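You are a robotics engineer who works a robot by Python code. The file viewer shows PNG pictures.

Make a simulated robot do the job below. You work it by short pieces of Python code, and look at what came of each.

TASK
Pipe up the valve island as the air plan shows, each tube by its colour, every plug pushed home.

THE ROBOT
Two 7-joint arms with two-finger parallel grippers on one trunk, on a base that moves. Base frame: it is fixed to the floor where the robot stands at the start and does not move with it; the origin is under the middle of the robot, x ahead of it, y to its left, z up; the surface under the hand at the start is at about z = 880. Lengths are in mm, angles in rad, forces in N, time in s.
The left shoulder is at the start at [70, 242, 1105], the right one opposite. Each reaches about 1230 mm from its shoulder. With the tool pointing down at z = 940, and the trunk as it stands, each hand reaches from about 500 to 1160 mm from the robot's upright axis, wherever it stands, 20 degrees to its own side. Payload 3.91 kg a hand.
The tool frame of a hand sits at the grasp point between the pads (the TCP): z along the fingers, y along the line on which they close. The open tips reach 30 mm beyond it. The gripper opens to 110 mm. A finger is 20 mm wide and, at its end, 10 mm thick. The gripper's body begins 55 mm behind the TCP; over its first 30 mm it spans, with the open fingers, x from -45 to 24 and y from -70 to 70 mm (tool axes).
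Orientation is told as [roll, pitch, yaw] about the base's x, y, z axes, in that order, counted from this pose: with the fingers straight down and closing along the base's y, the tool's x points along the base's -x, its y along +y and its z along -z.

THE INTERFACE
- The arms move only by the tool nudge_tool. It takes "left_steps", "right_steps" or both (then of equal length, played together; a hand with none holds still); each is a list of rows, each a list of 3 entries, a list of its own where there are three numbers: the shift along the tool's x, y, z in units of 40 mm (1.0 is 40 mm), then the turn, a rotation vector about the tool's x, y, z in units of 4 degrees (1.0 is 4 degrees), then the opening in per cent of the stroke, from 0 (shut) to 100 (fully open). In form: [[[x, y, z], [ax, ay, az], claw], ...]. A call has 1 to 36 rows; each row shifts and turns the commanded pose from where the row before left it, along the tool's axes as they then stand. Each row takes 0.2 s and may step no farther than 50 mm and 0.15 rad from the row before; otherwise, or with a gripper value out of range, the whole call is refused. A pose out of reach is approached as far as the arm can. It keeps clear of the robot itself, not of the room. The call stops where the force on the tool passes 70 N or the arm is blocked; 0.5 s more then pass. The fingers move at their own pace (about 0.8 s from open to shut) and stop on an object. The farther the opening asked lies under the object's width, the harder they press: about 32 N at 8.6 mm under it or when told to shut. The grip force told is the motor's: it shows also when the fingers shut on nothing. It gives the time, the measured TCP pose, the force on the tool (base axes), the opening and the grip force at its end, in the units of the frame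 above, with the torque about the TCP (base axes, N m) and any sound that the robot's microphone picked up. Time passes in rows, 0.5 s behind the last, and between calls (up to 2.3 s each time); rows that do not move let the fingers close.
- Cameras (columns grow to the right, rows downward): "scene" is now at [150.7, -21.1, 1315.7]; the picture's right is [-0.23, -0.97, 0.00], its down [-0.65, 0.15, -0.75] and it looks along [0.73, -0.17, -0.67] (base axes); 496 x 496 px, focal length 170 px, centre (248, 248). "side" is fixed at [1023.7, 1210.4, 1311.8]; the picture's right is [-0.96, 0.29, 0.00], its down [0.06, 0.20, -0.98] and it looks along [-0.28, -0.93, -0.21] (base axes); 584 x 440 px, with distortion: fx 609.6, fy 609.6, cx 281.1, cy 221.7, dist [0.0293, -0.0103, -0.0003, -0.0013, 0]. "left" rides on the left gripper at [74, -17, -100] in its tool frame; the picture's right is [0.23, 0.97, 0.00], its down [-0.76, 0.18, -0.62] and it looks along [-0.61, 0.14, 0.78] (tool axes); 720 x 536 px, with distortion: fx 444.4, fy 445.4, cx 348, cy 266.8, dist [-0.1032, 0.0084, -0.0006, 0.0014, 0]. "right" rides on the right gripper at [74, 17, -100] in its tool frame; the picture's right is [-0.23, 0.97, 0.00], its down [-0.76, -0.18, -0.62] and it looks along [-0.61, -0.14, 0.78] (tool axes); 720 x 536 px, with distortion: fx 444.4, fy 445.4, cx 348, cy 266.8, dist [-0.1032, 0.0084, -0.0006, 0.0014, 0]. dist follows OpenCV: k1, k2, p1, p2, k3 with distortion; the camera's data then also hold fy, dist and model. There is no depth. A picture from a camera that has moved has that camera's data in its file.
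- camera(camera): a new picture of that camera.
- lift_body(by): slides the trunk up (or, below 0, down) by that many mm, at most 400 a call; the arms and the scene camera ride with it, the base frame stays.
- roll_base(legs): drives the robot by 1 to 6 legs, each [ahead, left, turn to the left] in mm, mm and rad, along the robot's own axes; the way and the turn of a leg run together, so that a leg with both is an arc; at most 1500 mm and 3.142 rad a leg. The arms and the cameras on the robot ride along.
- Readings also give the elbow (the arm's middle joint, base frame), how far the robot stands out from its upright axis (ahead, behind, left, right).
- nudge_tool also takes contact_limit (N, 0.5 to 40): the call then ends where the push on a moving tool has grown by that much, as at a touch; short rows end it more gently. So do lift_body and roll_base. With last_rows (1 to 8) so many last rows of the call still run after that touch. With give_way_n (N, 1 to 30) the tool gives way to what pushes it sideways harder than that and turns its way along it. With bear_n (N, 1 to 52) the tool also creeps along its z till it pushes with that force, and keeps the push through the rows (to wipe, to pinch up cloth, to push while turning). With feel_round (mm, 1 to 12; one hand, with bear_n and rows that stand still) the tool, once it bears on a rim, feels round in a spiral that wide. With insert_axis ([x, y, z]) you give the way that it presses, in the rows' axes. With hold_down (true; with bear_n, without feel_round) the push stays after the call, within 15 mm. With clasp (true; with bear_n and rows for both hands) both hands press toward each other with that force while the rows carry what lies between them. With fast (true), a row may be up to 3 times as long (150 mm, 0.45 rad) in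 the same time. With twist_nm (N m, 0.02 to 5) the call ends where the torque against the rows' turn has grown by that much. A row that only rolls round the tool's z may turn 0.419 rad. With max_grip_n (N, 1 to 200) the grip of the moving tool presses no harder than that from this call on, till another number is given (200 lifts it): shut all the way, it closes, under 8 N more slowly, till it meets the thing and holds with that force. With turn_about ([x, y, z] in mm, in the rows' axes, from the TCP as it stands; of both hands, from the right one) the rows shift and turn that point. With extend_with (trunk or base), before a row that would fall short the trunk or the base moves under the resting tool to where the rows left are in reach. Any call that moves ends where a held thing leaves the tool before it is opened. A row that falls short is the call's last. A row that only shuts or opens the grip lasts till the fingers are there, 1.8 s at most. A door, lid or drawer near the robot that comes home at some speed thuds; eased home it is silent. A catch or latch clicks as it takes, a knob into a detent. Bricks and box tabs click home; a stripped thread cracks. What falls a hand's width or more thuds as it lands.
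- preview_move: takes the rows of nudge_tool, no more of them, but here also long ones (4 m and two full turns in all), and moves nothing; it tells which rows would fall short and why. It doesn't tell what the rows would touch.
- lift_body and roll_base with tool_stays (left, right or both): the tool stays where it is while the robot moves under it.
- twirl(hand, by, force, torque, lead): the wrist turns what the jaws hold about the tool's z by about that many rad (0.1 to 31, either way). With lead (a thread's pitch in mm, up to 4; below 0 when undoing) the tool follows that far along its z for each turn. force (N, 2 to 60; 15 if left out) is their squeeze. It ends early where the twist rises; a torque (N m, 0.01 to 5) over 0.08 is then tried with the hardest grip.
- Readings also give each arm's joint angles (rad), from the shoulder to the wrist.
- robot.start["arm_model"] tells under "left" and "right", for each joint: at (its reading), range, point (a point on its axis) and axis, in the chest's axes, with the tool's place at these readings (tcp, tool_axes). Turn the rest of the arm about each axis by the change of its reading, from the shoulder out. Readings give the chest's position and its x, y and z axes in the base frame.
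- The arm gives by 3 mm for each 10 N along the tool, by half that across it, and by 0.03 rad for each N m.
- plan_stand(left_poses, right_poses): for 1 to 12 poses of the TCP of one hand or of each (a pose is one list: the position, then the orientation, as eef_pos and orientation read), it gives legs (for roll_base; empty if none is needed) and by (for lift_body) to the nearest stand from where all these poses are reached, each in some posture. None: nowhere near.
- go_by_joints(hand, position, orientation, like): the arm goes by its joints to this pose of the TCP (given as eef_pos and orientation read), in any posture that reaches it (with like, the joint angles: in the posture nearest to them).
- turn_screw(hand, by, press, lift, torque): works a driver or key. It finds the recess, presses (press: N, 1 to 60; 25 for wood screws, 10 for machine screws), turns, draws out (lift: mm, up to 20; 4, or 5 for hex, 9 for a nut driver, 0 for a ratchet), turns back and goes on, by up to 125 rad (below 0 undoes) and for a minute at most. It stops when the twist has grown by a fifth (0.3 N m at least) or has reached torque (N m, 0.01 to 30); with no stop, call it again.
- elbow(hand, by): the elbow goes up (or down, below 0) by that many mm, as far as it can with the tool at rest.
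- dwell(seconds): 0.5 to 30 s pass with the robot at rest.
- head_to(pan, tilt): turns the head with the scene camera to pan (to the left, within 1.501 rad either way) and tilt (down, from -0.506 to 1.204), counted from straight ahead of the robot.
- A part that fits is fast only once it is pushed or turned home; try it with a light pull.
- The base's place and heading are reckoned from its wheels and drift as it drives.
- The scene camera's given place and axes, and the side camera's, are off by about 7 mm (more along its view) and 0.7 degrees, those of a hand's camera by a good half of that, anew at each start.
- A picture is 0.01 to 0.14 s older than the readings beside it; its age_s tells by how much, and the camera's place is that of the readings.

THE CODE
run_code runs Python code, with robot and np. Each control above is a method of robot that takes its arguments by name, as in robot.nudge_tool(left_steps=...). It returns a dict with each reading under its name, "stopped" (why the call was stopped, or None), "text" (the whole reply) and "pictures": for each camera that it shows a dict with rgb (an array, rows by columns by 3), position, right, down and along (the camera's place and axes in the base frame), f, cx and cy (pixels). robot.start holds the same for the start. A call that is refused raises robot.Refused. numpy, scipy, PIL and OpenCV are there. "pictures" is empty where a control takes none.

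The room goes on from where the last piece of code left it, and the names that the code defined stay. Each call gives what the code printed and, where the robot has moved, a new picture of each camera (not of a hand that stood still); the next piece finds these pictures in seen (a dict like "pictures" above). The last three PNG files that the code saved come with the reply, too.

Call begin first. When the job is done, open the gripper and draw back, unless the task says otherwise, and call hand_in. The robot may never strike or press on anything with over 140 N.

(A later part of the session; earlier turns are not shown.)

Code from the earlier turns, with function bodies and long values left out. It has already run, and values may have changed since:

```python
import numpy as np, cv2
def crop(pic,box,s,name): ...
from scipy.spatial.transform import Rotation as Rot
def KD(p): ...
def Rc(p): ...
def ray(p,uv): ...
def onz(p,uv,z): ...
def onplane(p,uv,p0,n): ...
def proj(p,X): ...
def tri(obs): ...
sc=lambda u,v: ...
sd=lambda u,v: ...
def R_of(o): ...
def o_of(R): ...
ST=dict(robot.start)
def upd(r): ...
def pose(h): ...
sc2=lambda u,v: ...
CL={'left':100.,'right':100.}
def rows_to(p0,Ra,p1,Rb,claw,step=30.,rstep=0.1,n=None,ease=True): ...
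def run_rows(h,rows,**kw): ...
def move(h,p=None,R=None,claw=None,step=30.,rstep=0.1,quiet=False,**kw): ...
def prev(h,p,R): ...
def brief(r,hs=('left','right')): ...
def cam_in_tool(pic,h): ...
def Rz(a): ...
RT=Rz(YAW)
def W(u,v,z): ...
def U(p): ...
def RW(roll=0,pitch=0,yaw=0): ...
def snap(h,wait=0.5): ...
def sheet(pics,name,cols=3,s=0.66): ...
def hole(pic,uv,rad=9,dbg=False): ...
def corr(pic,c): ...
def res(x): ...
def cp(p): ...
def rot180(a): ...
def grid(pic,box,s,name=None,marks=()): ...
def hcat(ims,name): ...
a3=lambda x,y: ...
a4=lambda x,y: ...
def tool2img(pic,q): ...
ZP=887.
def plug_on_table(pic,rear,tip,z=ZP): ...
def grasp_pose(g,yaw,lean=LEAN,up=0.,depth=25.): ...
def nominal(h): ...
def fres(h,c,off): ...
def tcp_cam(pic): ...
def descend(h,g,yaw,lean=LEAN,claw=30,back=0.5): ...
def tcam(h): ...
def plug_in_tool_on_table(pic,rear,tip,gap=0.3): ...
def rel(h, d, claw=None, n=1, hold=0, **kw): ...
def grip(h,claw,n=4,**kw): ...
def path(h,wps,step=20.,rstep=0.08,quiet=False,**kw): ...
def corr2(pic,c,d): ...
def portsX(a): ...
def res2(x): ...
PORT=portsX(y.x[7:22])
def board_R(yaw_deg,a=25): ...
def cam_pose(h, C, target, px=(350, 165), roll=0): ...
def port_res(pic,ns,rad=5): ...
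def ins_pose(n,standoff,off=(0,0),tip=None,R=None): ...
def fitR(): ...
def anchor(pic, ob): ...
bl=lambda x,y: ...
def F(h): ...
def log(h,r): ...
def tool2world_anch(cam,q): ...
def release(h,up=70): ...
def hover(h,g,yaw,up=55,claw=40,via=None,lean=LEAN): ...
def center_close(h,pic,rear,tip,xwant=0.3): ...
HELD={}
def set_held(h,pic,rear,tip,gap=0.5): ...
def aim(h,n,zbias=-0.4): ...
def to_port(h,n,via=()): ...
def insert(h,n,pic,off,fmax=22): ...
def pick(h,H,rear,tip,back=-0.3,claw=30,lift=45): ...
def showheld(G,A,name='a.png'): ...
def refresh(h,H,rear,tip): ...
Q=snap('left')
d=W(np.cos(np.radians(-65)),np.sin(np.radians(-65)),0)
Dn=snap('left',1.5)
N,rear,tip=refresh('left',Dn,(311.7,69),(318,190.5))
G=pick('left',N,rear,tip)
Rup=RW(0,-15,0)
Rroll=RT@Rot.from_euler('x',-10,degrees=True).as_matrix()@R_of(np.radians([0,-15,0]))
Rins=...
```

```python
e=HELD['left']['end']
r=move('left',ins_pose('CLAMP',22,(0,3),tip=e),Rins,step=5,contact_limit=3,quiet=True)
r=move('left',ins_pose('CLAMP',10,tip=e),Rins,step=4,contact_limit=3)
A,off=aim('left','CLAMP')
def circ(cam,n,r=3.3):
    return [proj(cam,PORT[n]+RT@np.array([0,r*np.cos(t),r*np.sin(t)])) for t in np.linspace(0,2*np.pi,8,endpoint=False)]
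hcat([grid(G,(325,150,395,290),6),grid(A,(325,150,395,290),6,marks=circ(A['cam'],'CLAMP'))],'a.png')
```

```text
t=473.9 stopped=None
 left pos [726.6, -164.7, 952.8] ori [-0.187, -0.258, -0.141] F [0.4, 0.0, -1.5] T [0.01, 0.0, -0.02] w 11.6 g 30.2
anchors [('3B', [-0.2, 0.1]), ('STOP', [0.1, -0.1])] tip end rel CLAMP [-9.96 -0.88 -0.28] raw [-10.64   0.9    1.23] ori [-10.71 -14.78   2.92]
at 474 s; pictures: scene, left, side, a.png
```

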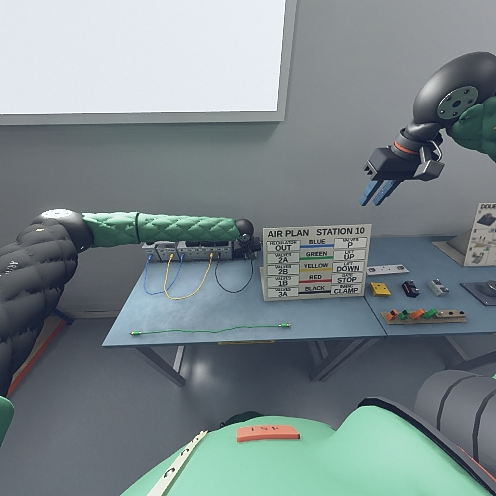

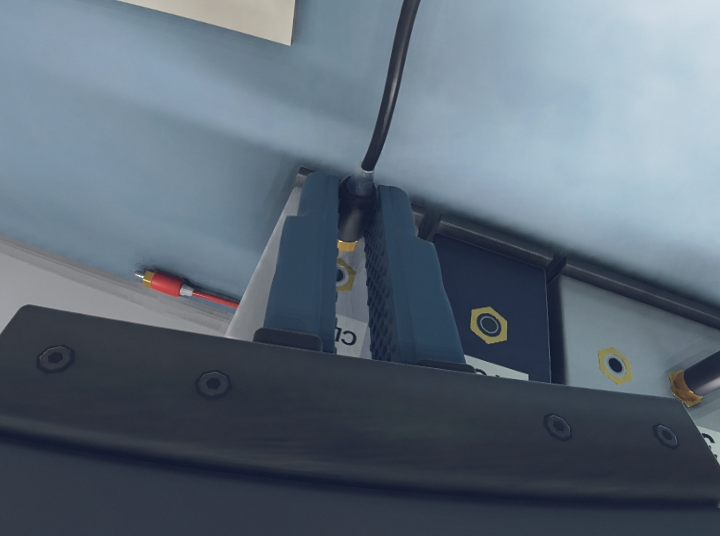

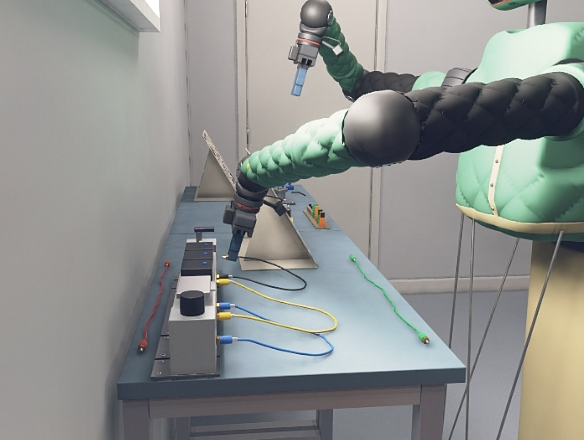

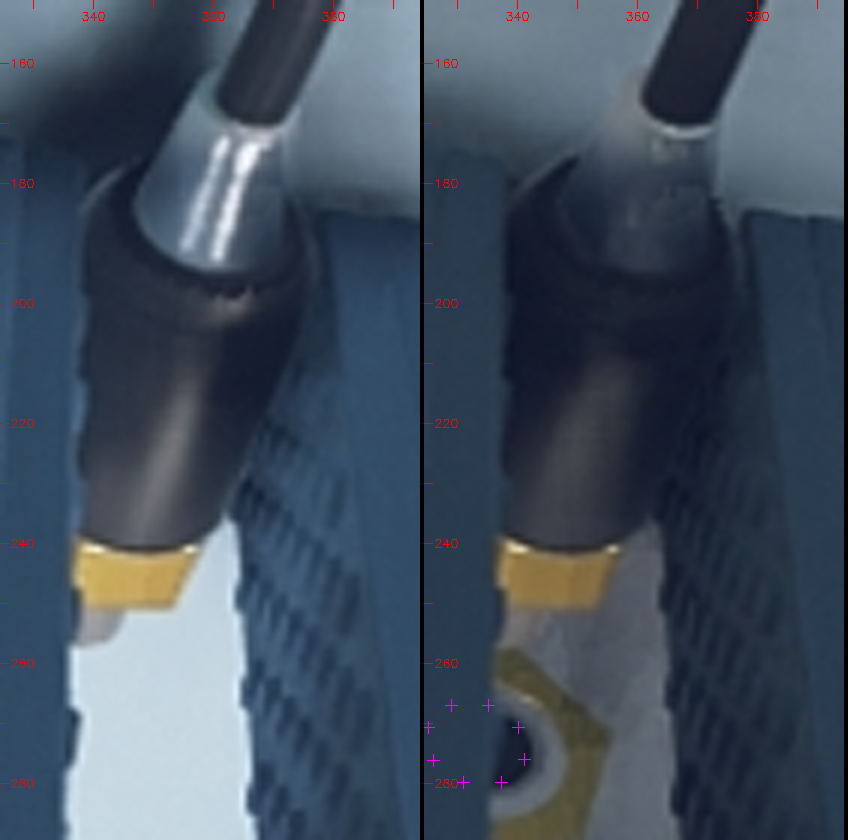

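```python
PORT['CLAMP']=PORT['CLAMP']+W(0,0.9,0.1)
set_held('left',G,(365.8,167),(338.3,249.5))
A,off=aim('left','CLAMP')
ok=insert('left','CLAMP',A,off)
Rins=Rup
if ok:
    release('left'); Z=snap('left')
    grid(Z,(280,60,440,220),4,'a.png')
    print('red plug',U(onz(cp(A),(163,284),887)),U(onz(cp(A),(139,274),887)))
```

```text
rear [19.   -0.27 20.9 ] tipc [-19.41  -0.6   31.04] len 39.7 body mid [ 1.67 -0.42 25.47] yaw -0.5
anchors [('3B', [-0.2, 0.1]), ('STOP', [0.1, -0.1])] tip end rel CLAMP [-12.04  -1.89  -0.22] raw [-12.71  -0.12   1.32] ori [-10.71 -14.78   2.92]
d0.8 F(-0,0,-0) | d0.8 F(-1,-0,1) | d2.8 F(-3,-1,-0) | d4.0 F(-5,-0,-0) | d5.4 F(-9,1,0) | d8.4 F(-10,2,0) | d10.0 F(-9,3,0) snap | d10.3 F(-12,5,0) | d10.4 F(-17,3,0) | d10.5 F(-23,3,1)
pull, re-seat: d10.3 F(-15,3,3) | d10.2 F(-8,4,3) | d10.2 F(-5,3,-0) | d10.1 F(-2,0,-1) | d10.0 F(2,-1,-1) | d9.9 F(5,-2,-2) | d10.1 F(-0,1,-1) | d10.2 F(-7,2,-1) | d10.4 F(-16,3,-1) | d10.3 F(-9,4,2)
OK [766.89 -21.47 952.7 ] 11.6
t=495.4 stopped=None
 left pos [748.2, -166.8, 952.7] ori [-0.179, -0.25, -0.143] F [0.8, 0.2, -0.9] T [0.01, 0.0, 0.01] w 25.6 g 0.1
red plug [ 916.01 -133.54  887.  ] [ 913.61 -150.93  887.  ]
at 499 s; pictures: scene, left, side, a.png
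```

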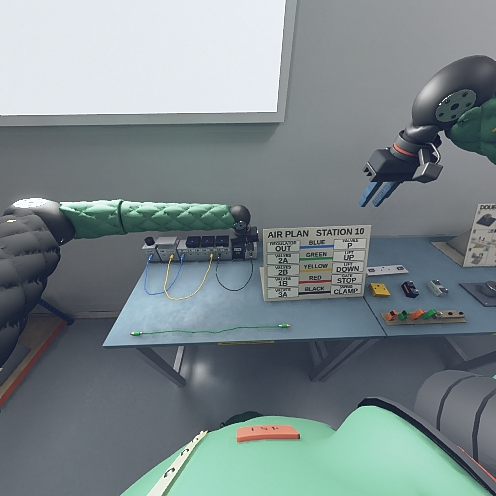

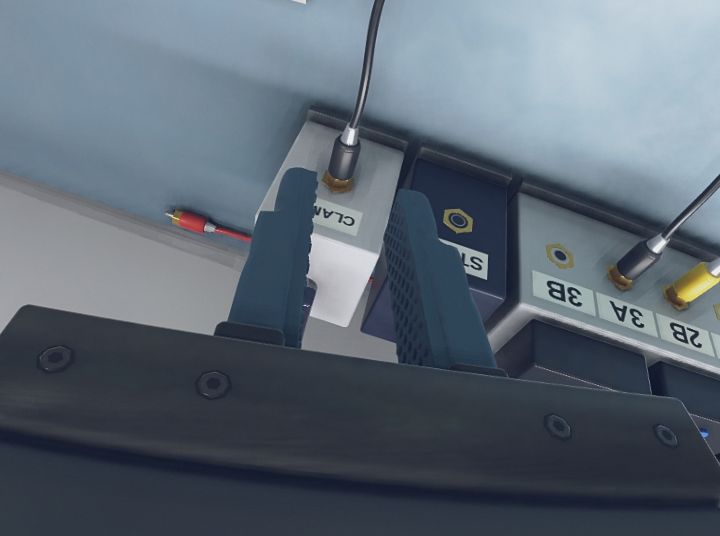

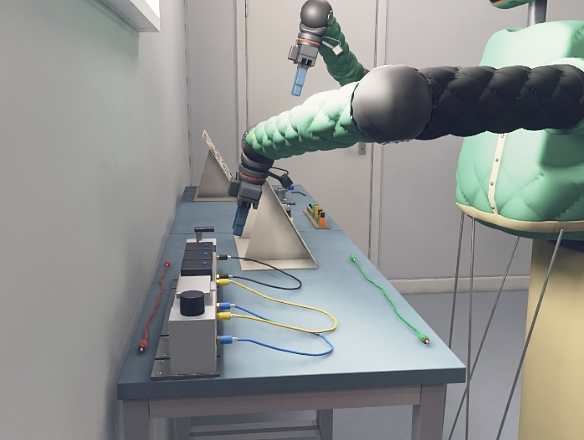

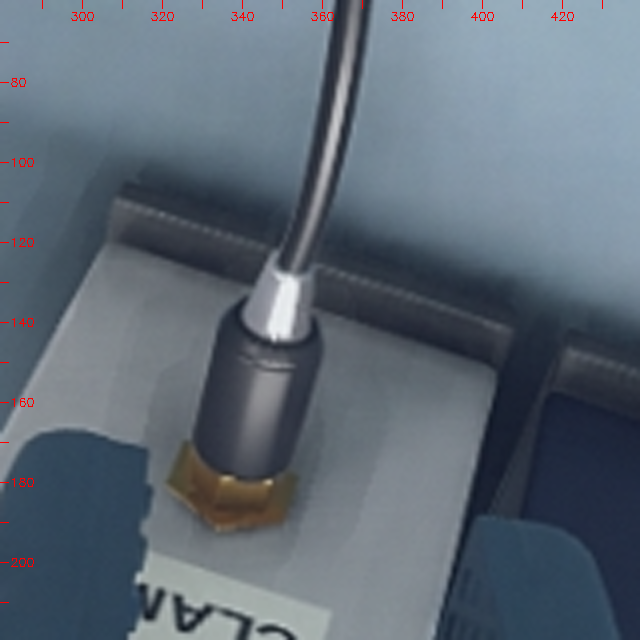

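```python
H=hover('left',W(423,400,ZP),88,up=45,via=[(W(690,100,1080),RW(0,-15,0)),(W(480,350,1060),RW(0,-15,60))])
grid(H,(270,70,430,230),4,'a.png')
```

```text
t=504.2 stopped=None
 left pos [489.8, 294.8, 955.6] ori [-0.001, -0.27, 1.345] F [-0.3, -0.4, -0.9] T [0.0, -0.04, 0.0] w 43.7 g 0.0
 table frame [424.55 382.84 955.6 ] elbow [ 200.76  763.74 1281.6 ] [1.529, 1.107, -1.958, 2.429, 1.114, -1.555, 2.731]
at 505 s; pictures: scene, left, side, a.png
```

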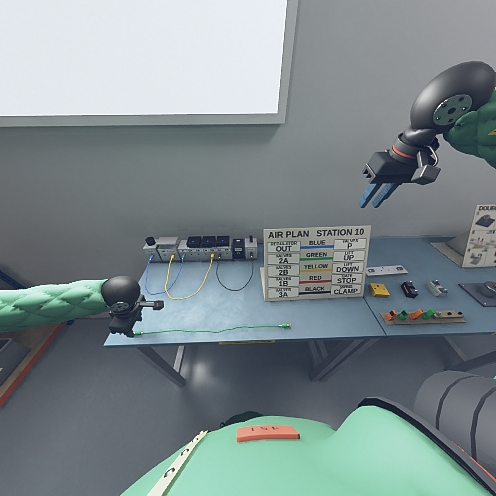

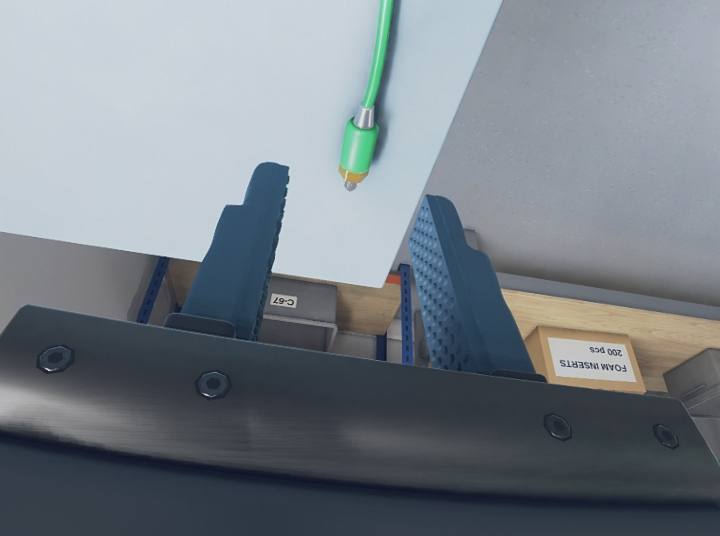

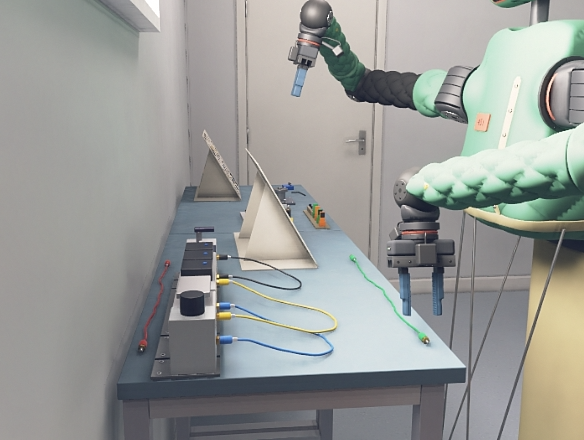

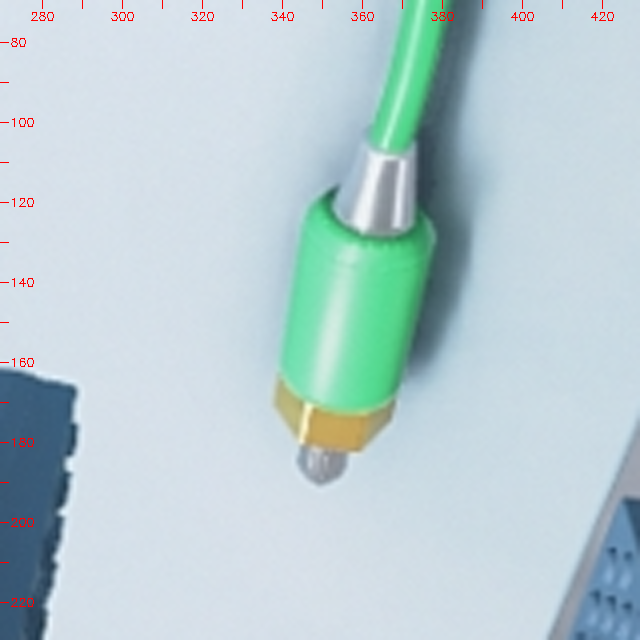

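```python
G=pick('left',*refresh('left',H,(367,105),(349.7,184.5)))
if G is not None:
    A,off=to_port('left','UP',via=[(W(480,400,1080),RW(0,-15,70)),(W(580,400,1230),RW(0,-15,40)),(W(660,415,1130),RW(0,-15,10)),(W(700,412,1020),RW(0,-15,0))])
    hcat([grid(G,(325,150,395,290),6),grid(A,(325,150,395,290),6,marks=circ(A['cam'],'UP'))],'a.png')
```

```text
moved px [[-1.15  0.48]
 [-0.95  0.33]] [1 1]
plug body [423.44 398.01 887.  ] yaw 91.3 len 40.5
t=510.1 stopped=stopped in row 15 (left hand): the force on the tool changed by as much as was asked; the commanded pose now lies on the row's line, as far along as the tool got
 left pos [491.8, 305.0, 911.0] ori [0.003, -0.264, 1.401] F [0.4, -0.9, -0.3] T [0.01, 0.02, 0.03] w 32.7 g 0.1
want [423.58 391.58 912.11] at [424.57 393.24 911.  ]
t=513.0 stopped=None
 left pos [491.3, 304.9, 911.5] ori [0.003, -0.268, 1.4] F [-0.4, -0.6, 0.5] T [0.02, -0.02, 0.01] w 12.3 g 9.2
t=513.9 stopped=None
 left pos [490.8, 303.0, 911.7] ori [-0.003, -0.271, 1.4] F [0.6, -0.3, -0.2] T [0.02, 0.03, -0.01] w 11.4 g 29.9
t=524.5 stopped=None
 left pos [788.7, 268.0, 965.5] ori [-0.001, -0.261, -0.189] F [-0.5, -0.6, 0.1] T [0.0, 0.0, -0.01] w 11.4 g 30.7
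 table frame [723.07 413.57 965.5 ] elbow [ 293.4  719.5 1287.4] [1.539, 0.918, -1.829, 1.862, 1.262, -1.119, 0.845]
anchors [] tip end rel UP [-10.42  -0.56   0.47] raw [-10.42  -0.56   0.87] ori [ -0.11 -14.9    0.23]
at 527 s; pictures: scene, left, side, a.png
```

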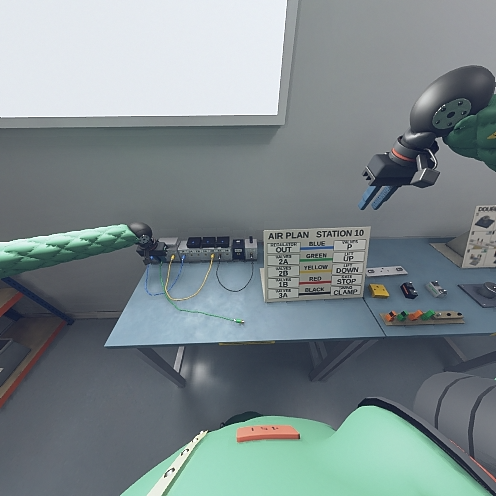

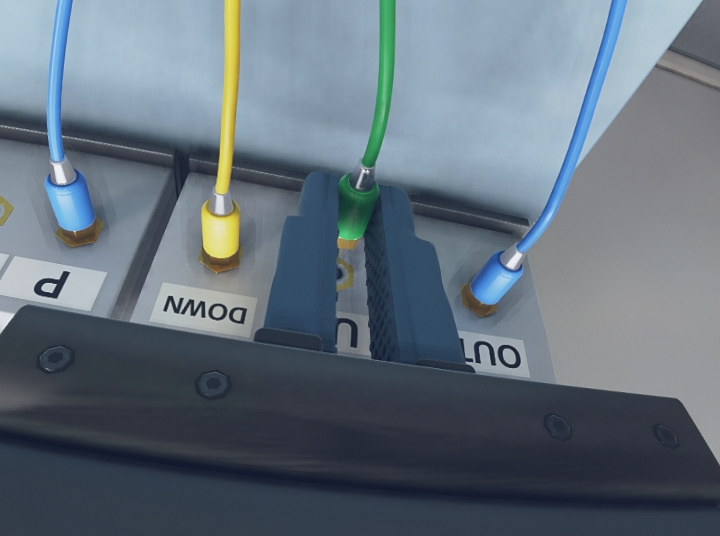

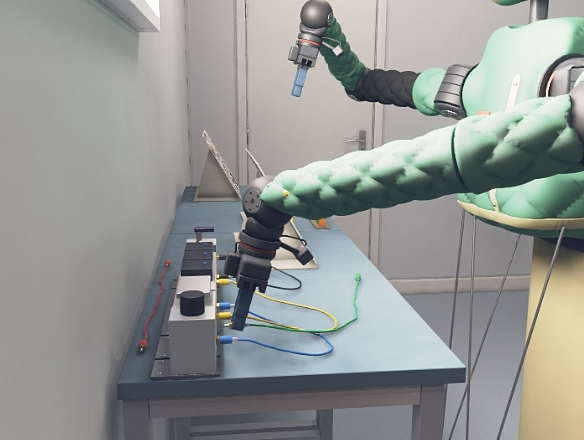

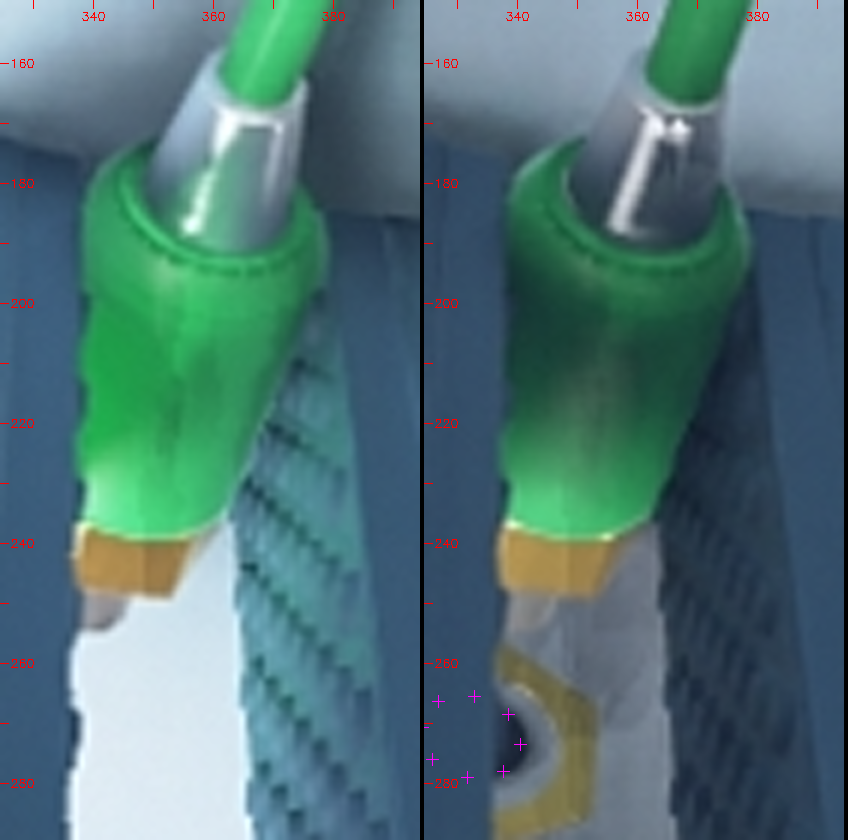

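```python
set_held('left',G,(367.3,163),(339.5,247.3))
uv=proj(A['cam'],PORT['UP'])+np.array([1.0,1.6])
cam=anchor(A,[('UP',uv)])
off=U(tool2world_anch(cam,HELD['left']['end']))-U(PORT['UP']); off[2]-=0.2; print(off)
ok=insert('left','UP',A,off)
if ok:
    release('left'); Z=snap('left')
    Sx=snap('scene',0); X=onz(Sx,(238,321),880); X[2]=ZP; print(U(X))
    H=hover('left',X,-100,up=55,via=[(W(620,280,1060),RW(0,-15,-45))])
    hcat([grid(Z,(280,60,440,220),4),grid(H,(270,60,430,220),4)],'a.png')
```

```text
rear [20.61 -0.24 20.31] tipc [-18.44  -0.36  31.16] len 40.5 body mid [ 2.99 -0.3  25.2 ] yaw -0.2
[-13.69  -0.92  -0.12]
d-1.2 F(0,-0,-0) | d0.5 F(-2,-1,1) | d1.9 F(-4,-1,1) | d3.0 F(-6,-1,1) | d4.7 F(-10,-1,2) | d7.5 F(-9,-1,2) snap | d8.9 F(-10,-2,2) | d9.1 F(-15,-0,2) | d9.2 F(-21,-0,2) | d10.8 F(-27,0,3)
pull, re-seat: d10.6 F(-17,1,3) | d10.4 F(-7,-2,2) | d10.3 F(-2,-2,1) | d10.3 F(-1,-2,0) | d9.5 F(2,-2,0) | d9.4 F(6,-1,0) | d9.5 F(0,-2,1) | d9.7 F(-7,-2,1) | d9.9 F(-14,-1,1) | d10.2 F(-20,-0,1) | d9.9 F(-10,-1,3)
OK [767.96 410.07 953.  ] 11.4
t=548.8 stopped=None
 left pos [831.5, 257.5, 953.6] ori [-0.001, -0.252, -0.193] F [0.1, 0.1, 0.5] T [0.02, 0.02, 0.0] w 25.5 g 0.1
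[449.24  33.96 887.  ]
t=556.4 stopped=None
 left pos [455.5, -34.4, 964.1] ori [0.003, -0.258, -1.942] F [0.5, 0.4, -0.3] T [0.0, 0.02, -0.02] w 43.6 g 0.0
 table frame [453.7   53.15 964.1 ] elbow [ 440.18  596.45 1258.9 ] [1.491, 0.56, -1.857, 2.334, 1.314, -1.124, -0.14]
at 557 s; pictures: scene, left, side, a.png
```

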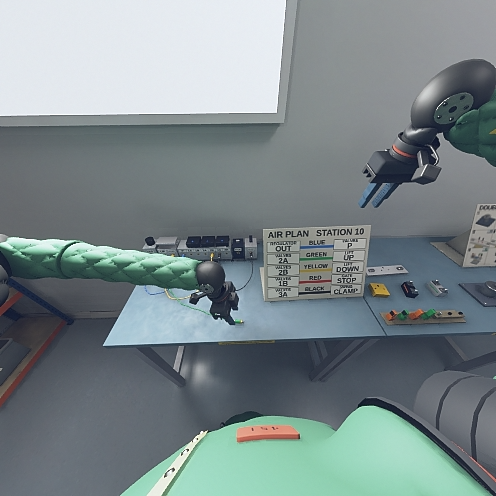

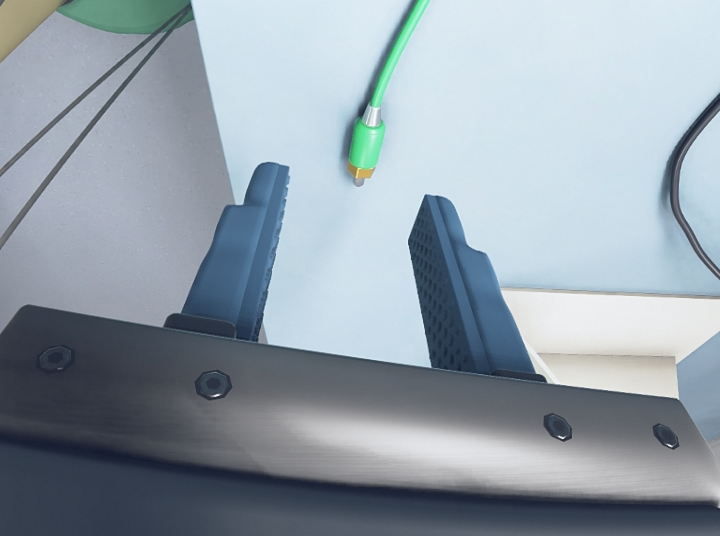

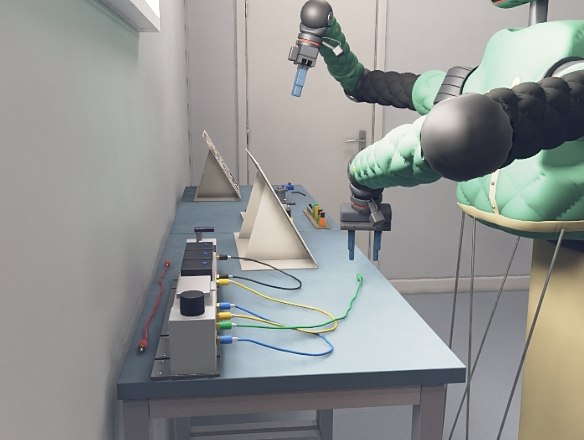

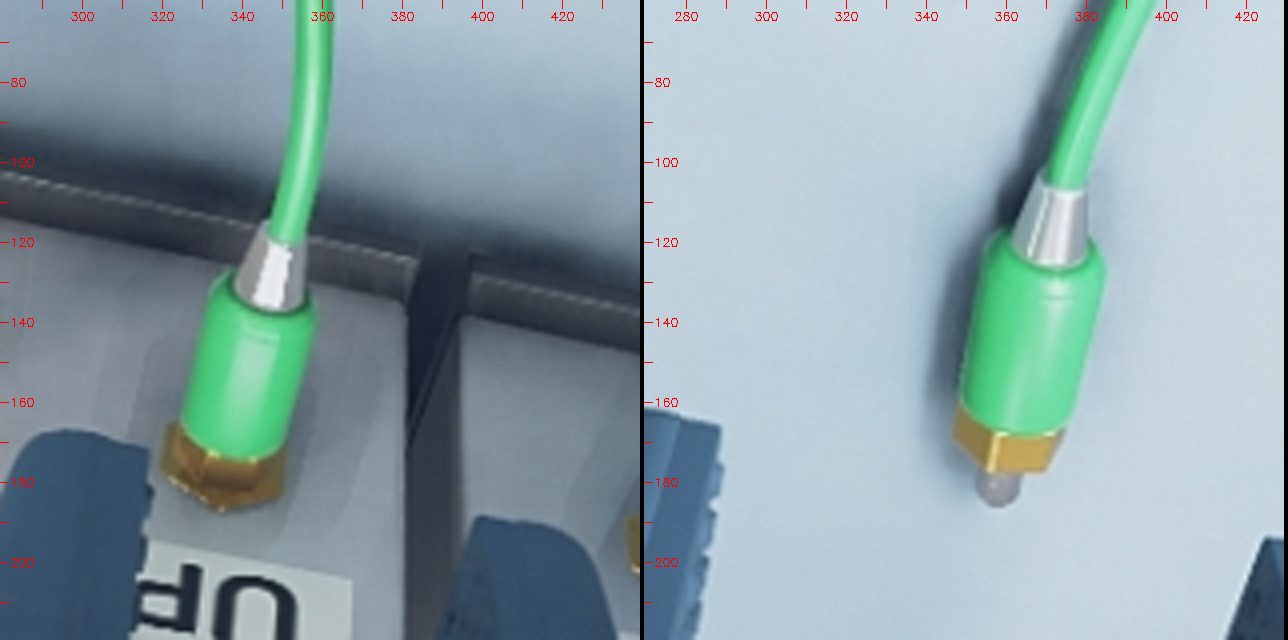

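```python
G=pick('left',*refresh('left',H,(374.5,104),(357.5,180.7)),back=0.8)
if G is not None:
    A,off=to_port('left','2A',via=[(W(510,110,1020),RW(0,-15,-65)),(W(660,195,1020),RW(0,-15,-10))])
    hcat([grid(G,(325,150,395,290),6),grid(A,(325,150,395,290),6,marks=circ(A['cam'],'2A'))],'a.png')
```

```text
moved px [[-0.27 -0.16]
 [-0.33 -0.14]] [1 1]
plug body [455.37  36.7  887.  ] yaw -96.4 len 40.9
t=563.5 stopped=stopped in row 19 (left hand): the force on the tool changed by as much as was asked; the commanded pose now lies on the row's line, as far along as the tool got
 left pos [456.5, -44.6, 912.1] ori [0.004, -0.259, -1.874] F [-0.4, -1.3, 0.4] T [-0.04, 0.04, 0.02] w 32.6 g 0.6
want [456.21  44.18 912.11] at [456.62  43.32 912.1 ]
t=566.3 stopped=None
 left pos [457.3, -44.7, 911.9] ori [-0.001, -0.261, -1.875] F [1.1, -0.4, 0.7] T [0.04, -0.01, 0.0] w 12.2 g 9.8
t=567.2 stopped=None
 left pos [457.3, -44.3, 911.9] ori [-0.003, -0.261, -1.875] F [-0.9, 0.4, 1.3] T [-0.03, 0.02, -0.04] w 11.7 g 30.2
t=574.3 stopped=None
 left pos [746.7, 65.2, 965.9] ori [-0.001, -0.267, -0.192] F [0.1, -0.6, 0.1] T [0.01, -0.02, 0.0] w 11.8 g 30.0
 table frame [720.54 206.48 965.9 ] elbow [ 406.2  630.8 1245.5] [1.443, 0.648, -1.714, 1.922, 1.143, -1.283, 1.164]
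anchors [('1A', [0.0, 0.1]), ('3B', [-0.1, -0.2])] tip end rel 2A [-11.34  -1.5   -0.8 ] raw [-9.88 -0.91  0.02] ori [ -0.06 -15.3   -0.  ]
at 577 s; pictures: scene, left, side, a.png
```

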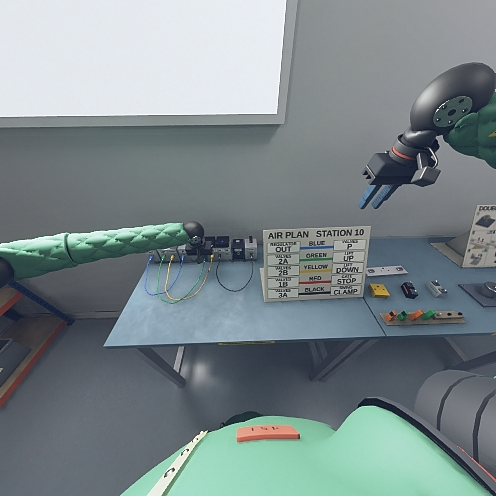

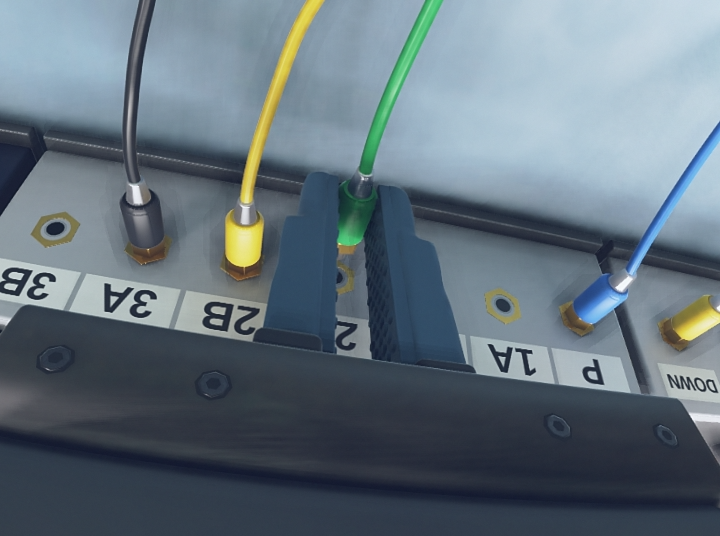

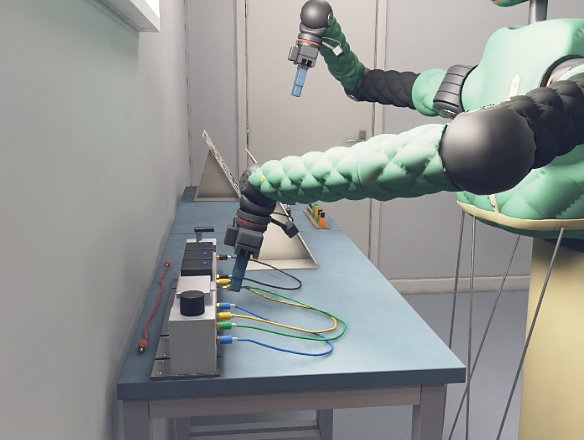

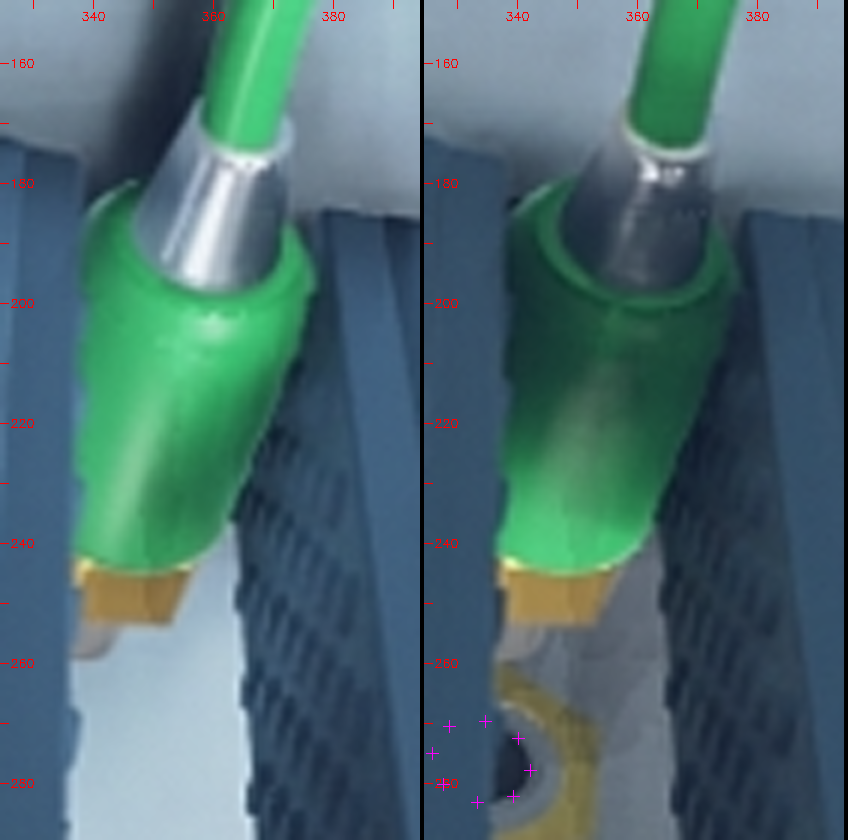

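```python
set_held('left',G,(365,170.5),(338,252))
A,off=aim('left','2A')
ok=insert('left','2A',A,off)
if ok:
    release('left'); Z=snap('left')
    CL['left']=60
    path('left',[(W(740,150,1120),RW(0,-15,0)),(W(850,20,1130),RW(0,-10,-30))],step=22)
    RV=snap('left')
    grid(Z,(280,60,440,220),3,'a.png')
```

```text
rear [17.71 -0.18 21.21] tipc [-20.89  -0.41  31.52] len 39.9 body mid [ 0.29 -0.29 25.87] yaw -0.3
anchors [('1A', [0.0, 0.1]), ('3B', [-0.1, -0.2])] tip end rel 2A [-11.8   -1.47  -0.83] raw [-10.39  -0.92  -0.  ] ori [ -0.06 -15.3   -0.  ]
d-2.3 F(0,-0,-0) | d0.4 F(-1,1,1) | d2.3 F(-2,1,1) | d4.0 F(-5,1,-0) | d4.4 F(-7,2,0) | d5.4 F(-10,2,0) | d8.3 F(-9,1,2) | d10.5 F(-9,3,-0) snap | d10.6 F(-14,2,1) | d10.7 F(-21,2,1) | d10.9 F(-29,3,1)
pull, re-seat: d10.8 F(-23,3,1) | d10.6 F(-12,2,0) | d10.4 F(-3,3,1) | d10.3 F(2,2,-1) | d10.2 F(5,1,-2) | d10.3 F(0,2,-2) | d10.5 F(-7,4,-1) | d10.7 F(-16,4,-0) | d10.5 F(-9,3,1)
OK [766.31 205.29 952.9 ] 11.7
t=597.8 stopped=None
 left pos [789.7, 54.8, 954.0] ori [0.002, -0.251, -0.19] F [0.3, -0.1, 0.1] T [0.04, 0.02, -0.01] w 25.8 g 0.1
t=605.2 stopped=None
 left pos [835.6, -143.2, 1128.7] ori [0.004, -0.173, -0.718] F [-0.2, -0.1, -0.1] T [0.01, 0.01, -0.01] w 65.5 g 0.0
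 table frame [ 847.57   18.87 1128.7 ] elbow [ 527.84  451.   1320.3 ] [1.599, 0.255, -1.578, 1.492, 1.499, -1.417, 0.531]
at 606 s; pictures: scene, left, side, a.png
```

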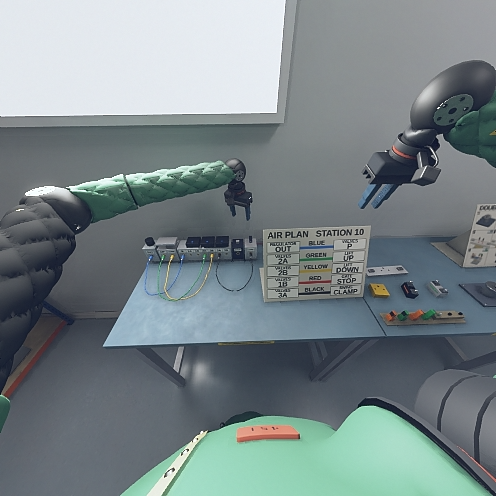

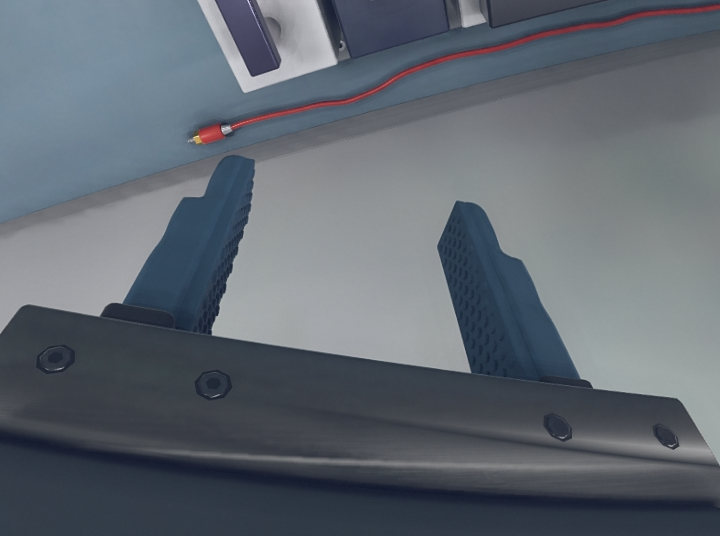

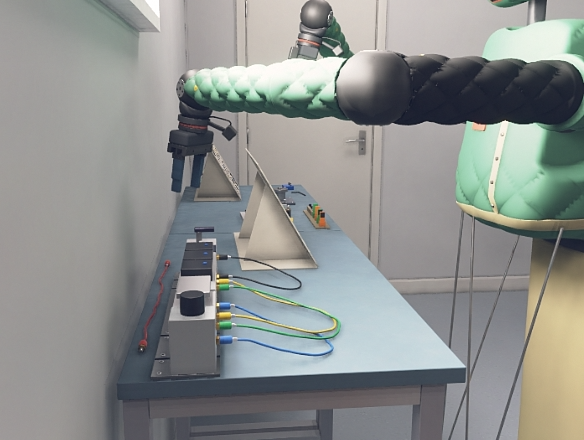

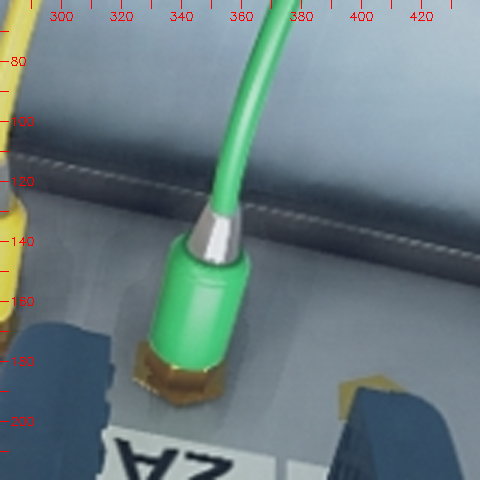

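```python
g,yw=plug_on_table(RV,(231,127),(191,141))
for uv in [(300,110),(360,97),(420,68),(560,32),(700,9)]: print('tube',U(onz(cp(RV),uv,883)))
for uv in [(0,222),(330,125),(715,33)]: print('edge',U(onz(cp(RV),uv,880)))
for uv in [(22,305),(680,398)]: print('body corner',onplane(tcam('left'),uv,[0,0,-55],[0,0,1]),onplane(tcam('left'),uv,[24,0,0],[1,0,0]))
Rr=RW(0,-15,-90)
p,R=grasp_pose(W(880,U(g)[1],ZP),-90,up=60); print(U(p)); prev('left',p,R)
r=path('left',[(W(850,-40,1130),RW(0,-15,-90)),(W(865,-95,1080),None)],step=15)
r=move('left',p,R,step=6,contact_limit=4,claw=64)
H=snap('left')
print(U(ST['left_elbow']))
```

```text
plug body [ 912.93 -130.89  887.  ] yaw -88.0 len 40.2
tube [917.08 -52.73 883.  ]
tube [920.32  -2.86 883.  ]
tube [910.31  47.21 883.  ]
tube [909.89 149.97 883.  ]
tube [915.34 250.84 883.  ]
edge [ 936.06 -427.86  880.  ]
edge [938.72 -34.52 880.  ]
edge [937.72 267.89 880.  ]
body corner [ 21.93 -56.21 -55.  ] [ 24.   -54.72 -56.79]
body corner [ 22.44  56.56 -55.  ] [ 24.    54.29 -56.36]
[ 880.   -108.89  969.1 ]
every row is in reach
t=610.2 stopped=None
 left pos [832.8, -258.7, 1080.6] ori [-0.003, -0.259, -1.756] F [0.6, 0.2, 0.5] T [-0.02, -0.03, 0.0] w 65.5 g 0.0
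 table frame [ 866.86  -95.04 1080.6 ] elbow [ 554.5   356.86 1266.7 ] [1.496, 0.072, -1.517, 1.262, 1.623, -1.37, -0.586]
t=615.7 stopped=None
 left pos [843.8, -275.3, 968.6] ori [0.001, -0.265, -1.77] F [-0.1, -0.4, 0.1] T [0.02, -0.01, 0.01] w 70.3 g 0.1
[ 550.49  327.66 1201.9 ]
at 616 s; pictures: scene, left, side
```

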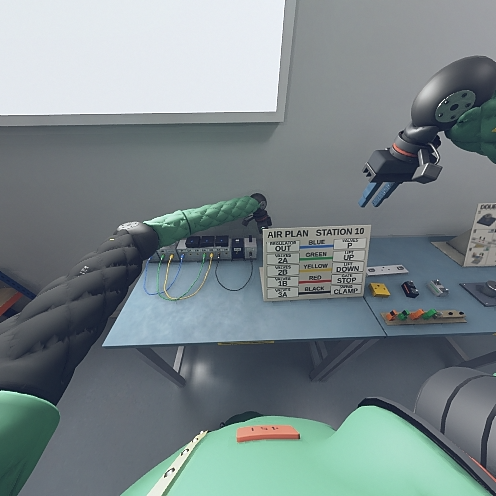

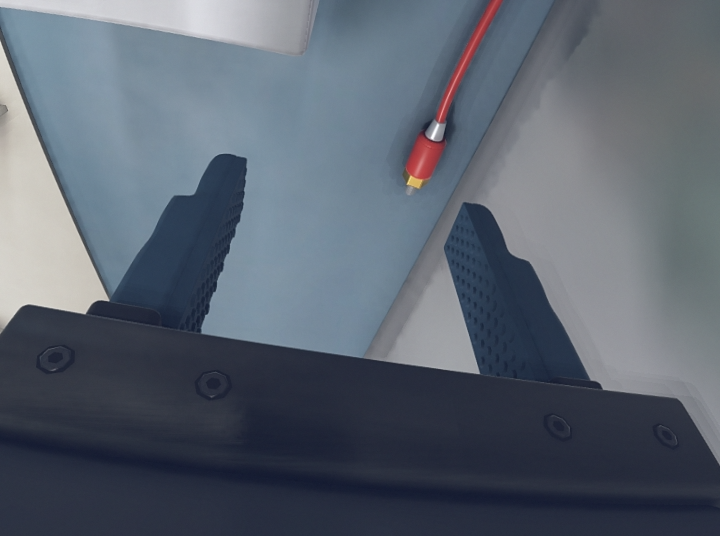

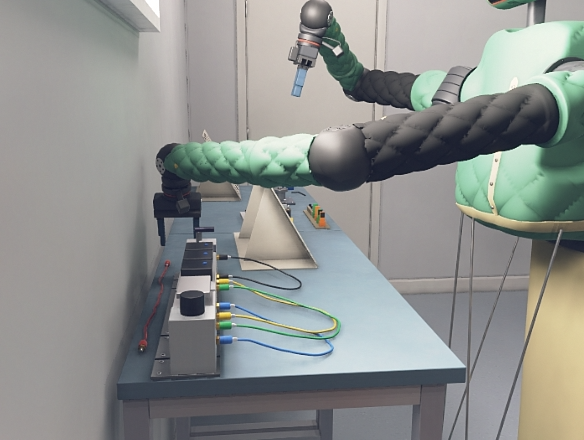

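```python
g,yw=plug_on_table(H,(437.5,122),(409.5,190))
c=W(881,U(g)[1]+1,ZP)
p,R=grasp_pose(c,-102,depth=26)
r=move('left',p+[0,0,45],R,claw=86,step=5,contact_limit=3)
if not r['stopped']:
    r=move('left',p+[0,0,10],R,step=3,contact_limit=3)
Dn=snap('left')
```

```text
plug body [ 912.34 -130.87  887.  ] yaw -89.0 len 39.9
t=617.6 stopped=None
 left pos [842.9, -288.4, 957.6] ori [-0.001, -0.264, -1.973] F [0.2, 0.2, 0.6] T [0.02, -0.01, 0.01] w 94.5 g 0.1
t=621.1 stopped=None
 left pos [842.7, -291.2, 922.7] ori [-0.001, -0.264, -1.973] F [0.3, 1.0, -0.2] T [-0.03, 0.02, -0.01] w 94.5 g 0.2
at 622 s; pictures: scene, left, side
```

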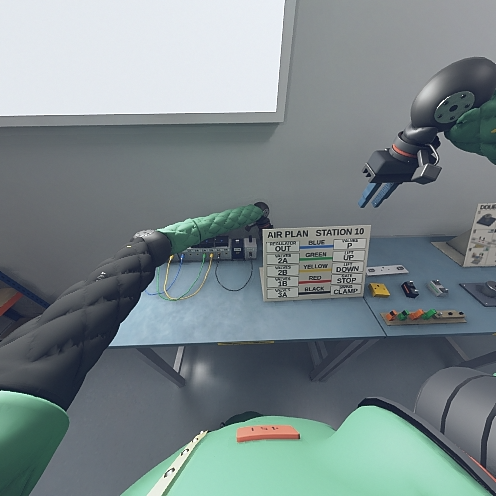

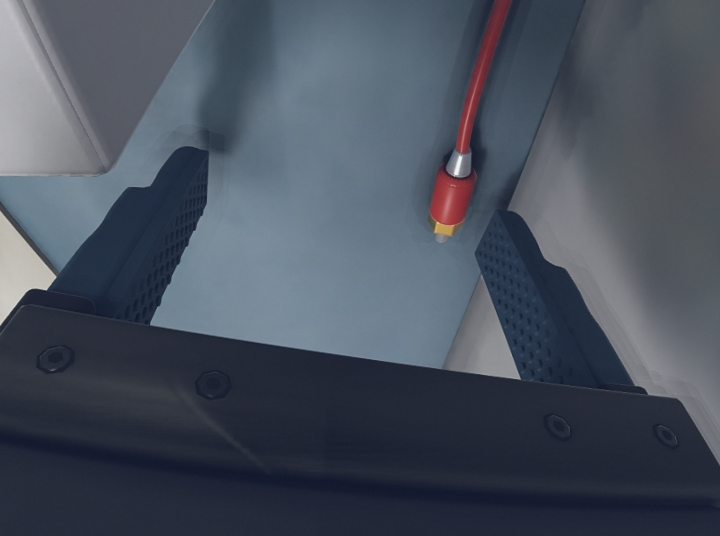

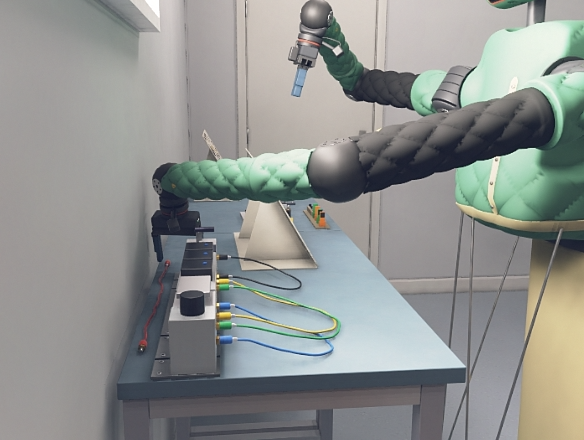

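```python
r=move('left',p-[0,0,4],R,step=1.2,contact_limit=3,quiet=True)
print(U(pose('left')[0]))
rel('left',[0,0,0.6])
r=run_rows('left',[[[0,0,0],[0,0,0],float(c)] for c in np.linspace(83,21,20)]); CL['left']=21
Dn=snap('left'); brief(r,['left'])
grid(Dn,(280,120,440,280),5,'a.png')
```

```text
t=624.8 stopped=stopped in row 13 (left hand): the force on the tool changed by as much as was asked; the commanded pose now lies on the row's line, as far along as the tool got
 left pos [842.8, -290.6, 911.9] ori [-0.001, -0.264, -1.973] F [0.4, -0.1, 0.0] T [0.02, 0.04, -0.02] w 94.5 g 0.0
[ 882.76 -124.45  911.9 ]
t=629.4 stopped=None
 left pos [842.9, -290.6, 912.3] ori [0.003, -0.254, -1.973] F [0.8, 0.0, 0.2] T [0.01, 0.04, -0.01] w 23.4 g 0.0
at 630 s; pictures: scene, left, side, a.png
```

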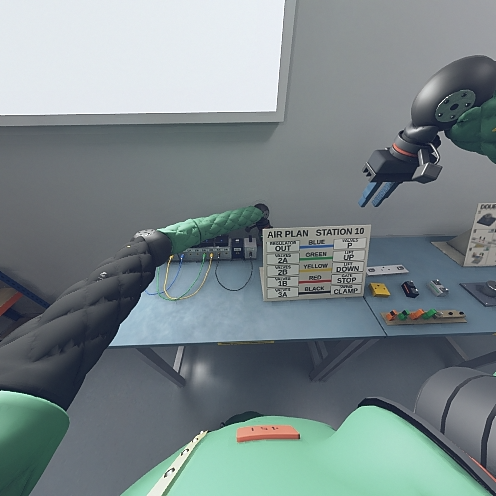

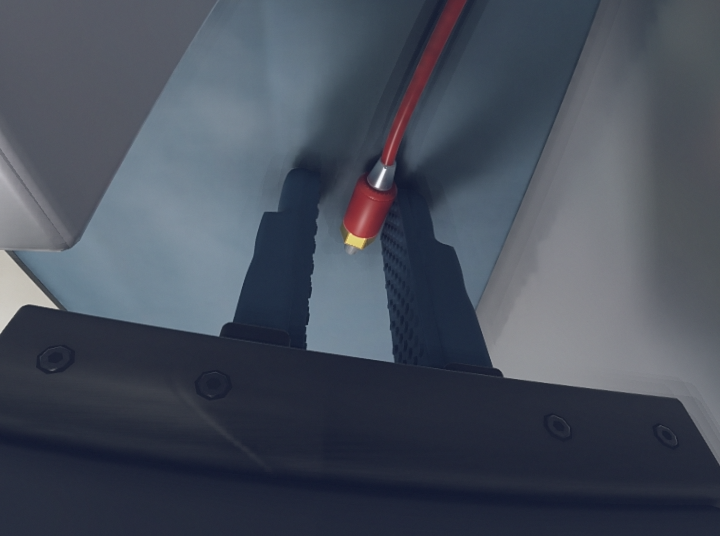

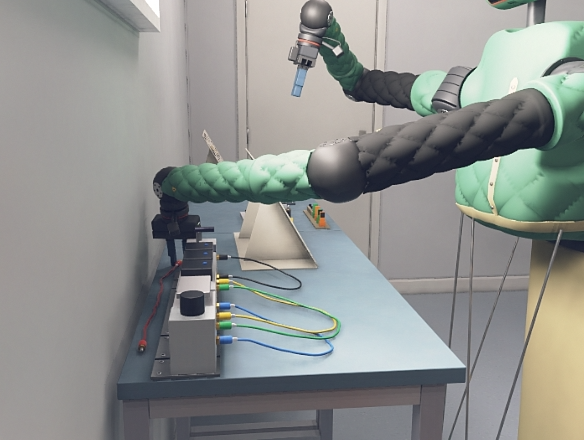

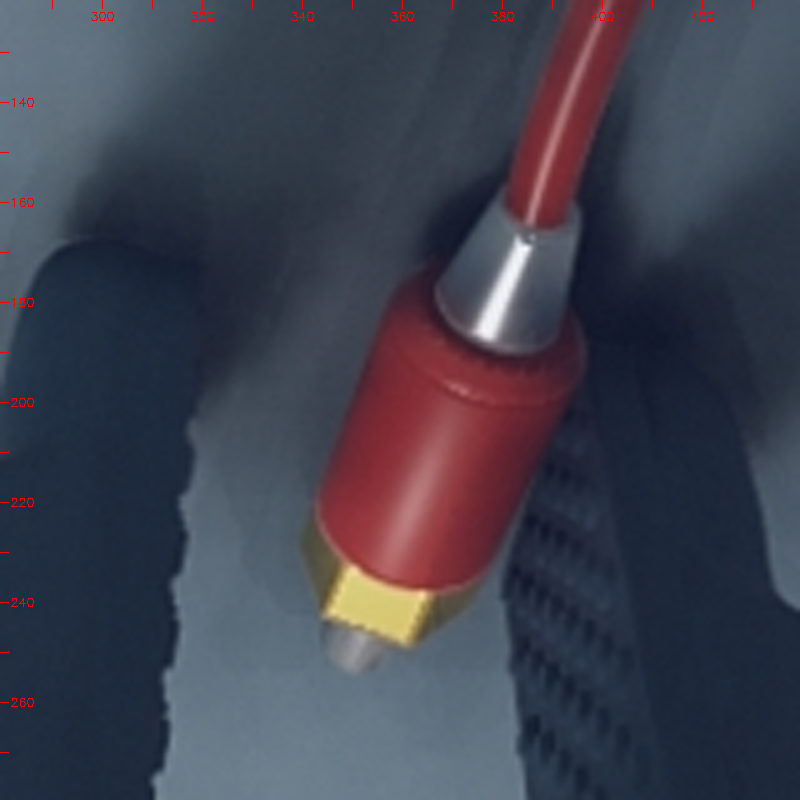

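```python
a,b=plug_in_tool_on_table(Dn,(388,160.5),(349.8,247.5)); m=a+(b-a)*18.5/41
R=Dn['Rt']; fw=-R[:,0].copy(); fw[2]=0; fw/=np.linalg.norm(fw)
d=-fw*(m[0]-0.3)/0.966+R[:,1]*1.5; print(U(d))
r=rel('left',U(d),n=3,contact_limit=3)
run_rows('left',[[[0,0,0],[0,0,0],float(c)] for c in (17,14,12)])
grip('left',0,max_grip_n=10); grip('left',0,max_grip_n=200)
G=snap('left')
r=rel('left',[-3,0,60],n=10,contact_limit=4); brief(r,['left'])
G2=snap('left'); showheld(G,G2)
```

```text
rear [22.95  5.35 19.73] tipc [-16.97   3.13  30.09] len 41.3 body mid [ 4.94  4.35 24.4 ] yaw -3.2
[2.47 4.38 0.  ]
t=633.2 stopped=None
 left pos [843.9, -286.4, 912.3] ori [0.008, -0.259, -1.974] F [0.1, -0.1, 0.1] T [-0.01, 0.0, 0.0] w 12.2 g 9.3
t=634.1 stopped=None
 left pos [844.7, -286.2, 912.3] ori [0.006, -0.259, -1.974] F [-0.2, 0.0, -0.3] T [0.02, 0.02, 0.03] w 11.3 g 30.8
t=637.5 stopped=None
 left pos [842.3, -284.4, 971.9] ori [0.006, -0.258, -1.974] F [-0.1, -0.6, 0.4] T [-0.01, 0.01, 0.0] w 11.3 g 30.9
at 638 s; pictures: scene, left, side, a.png
```

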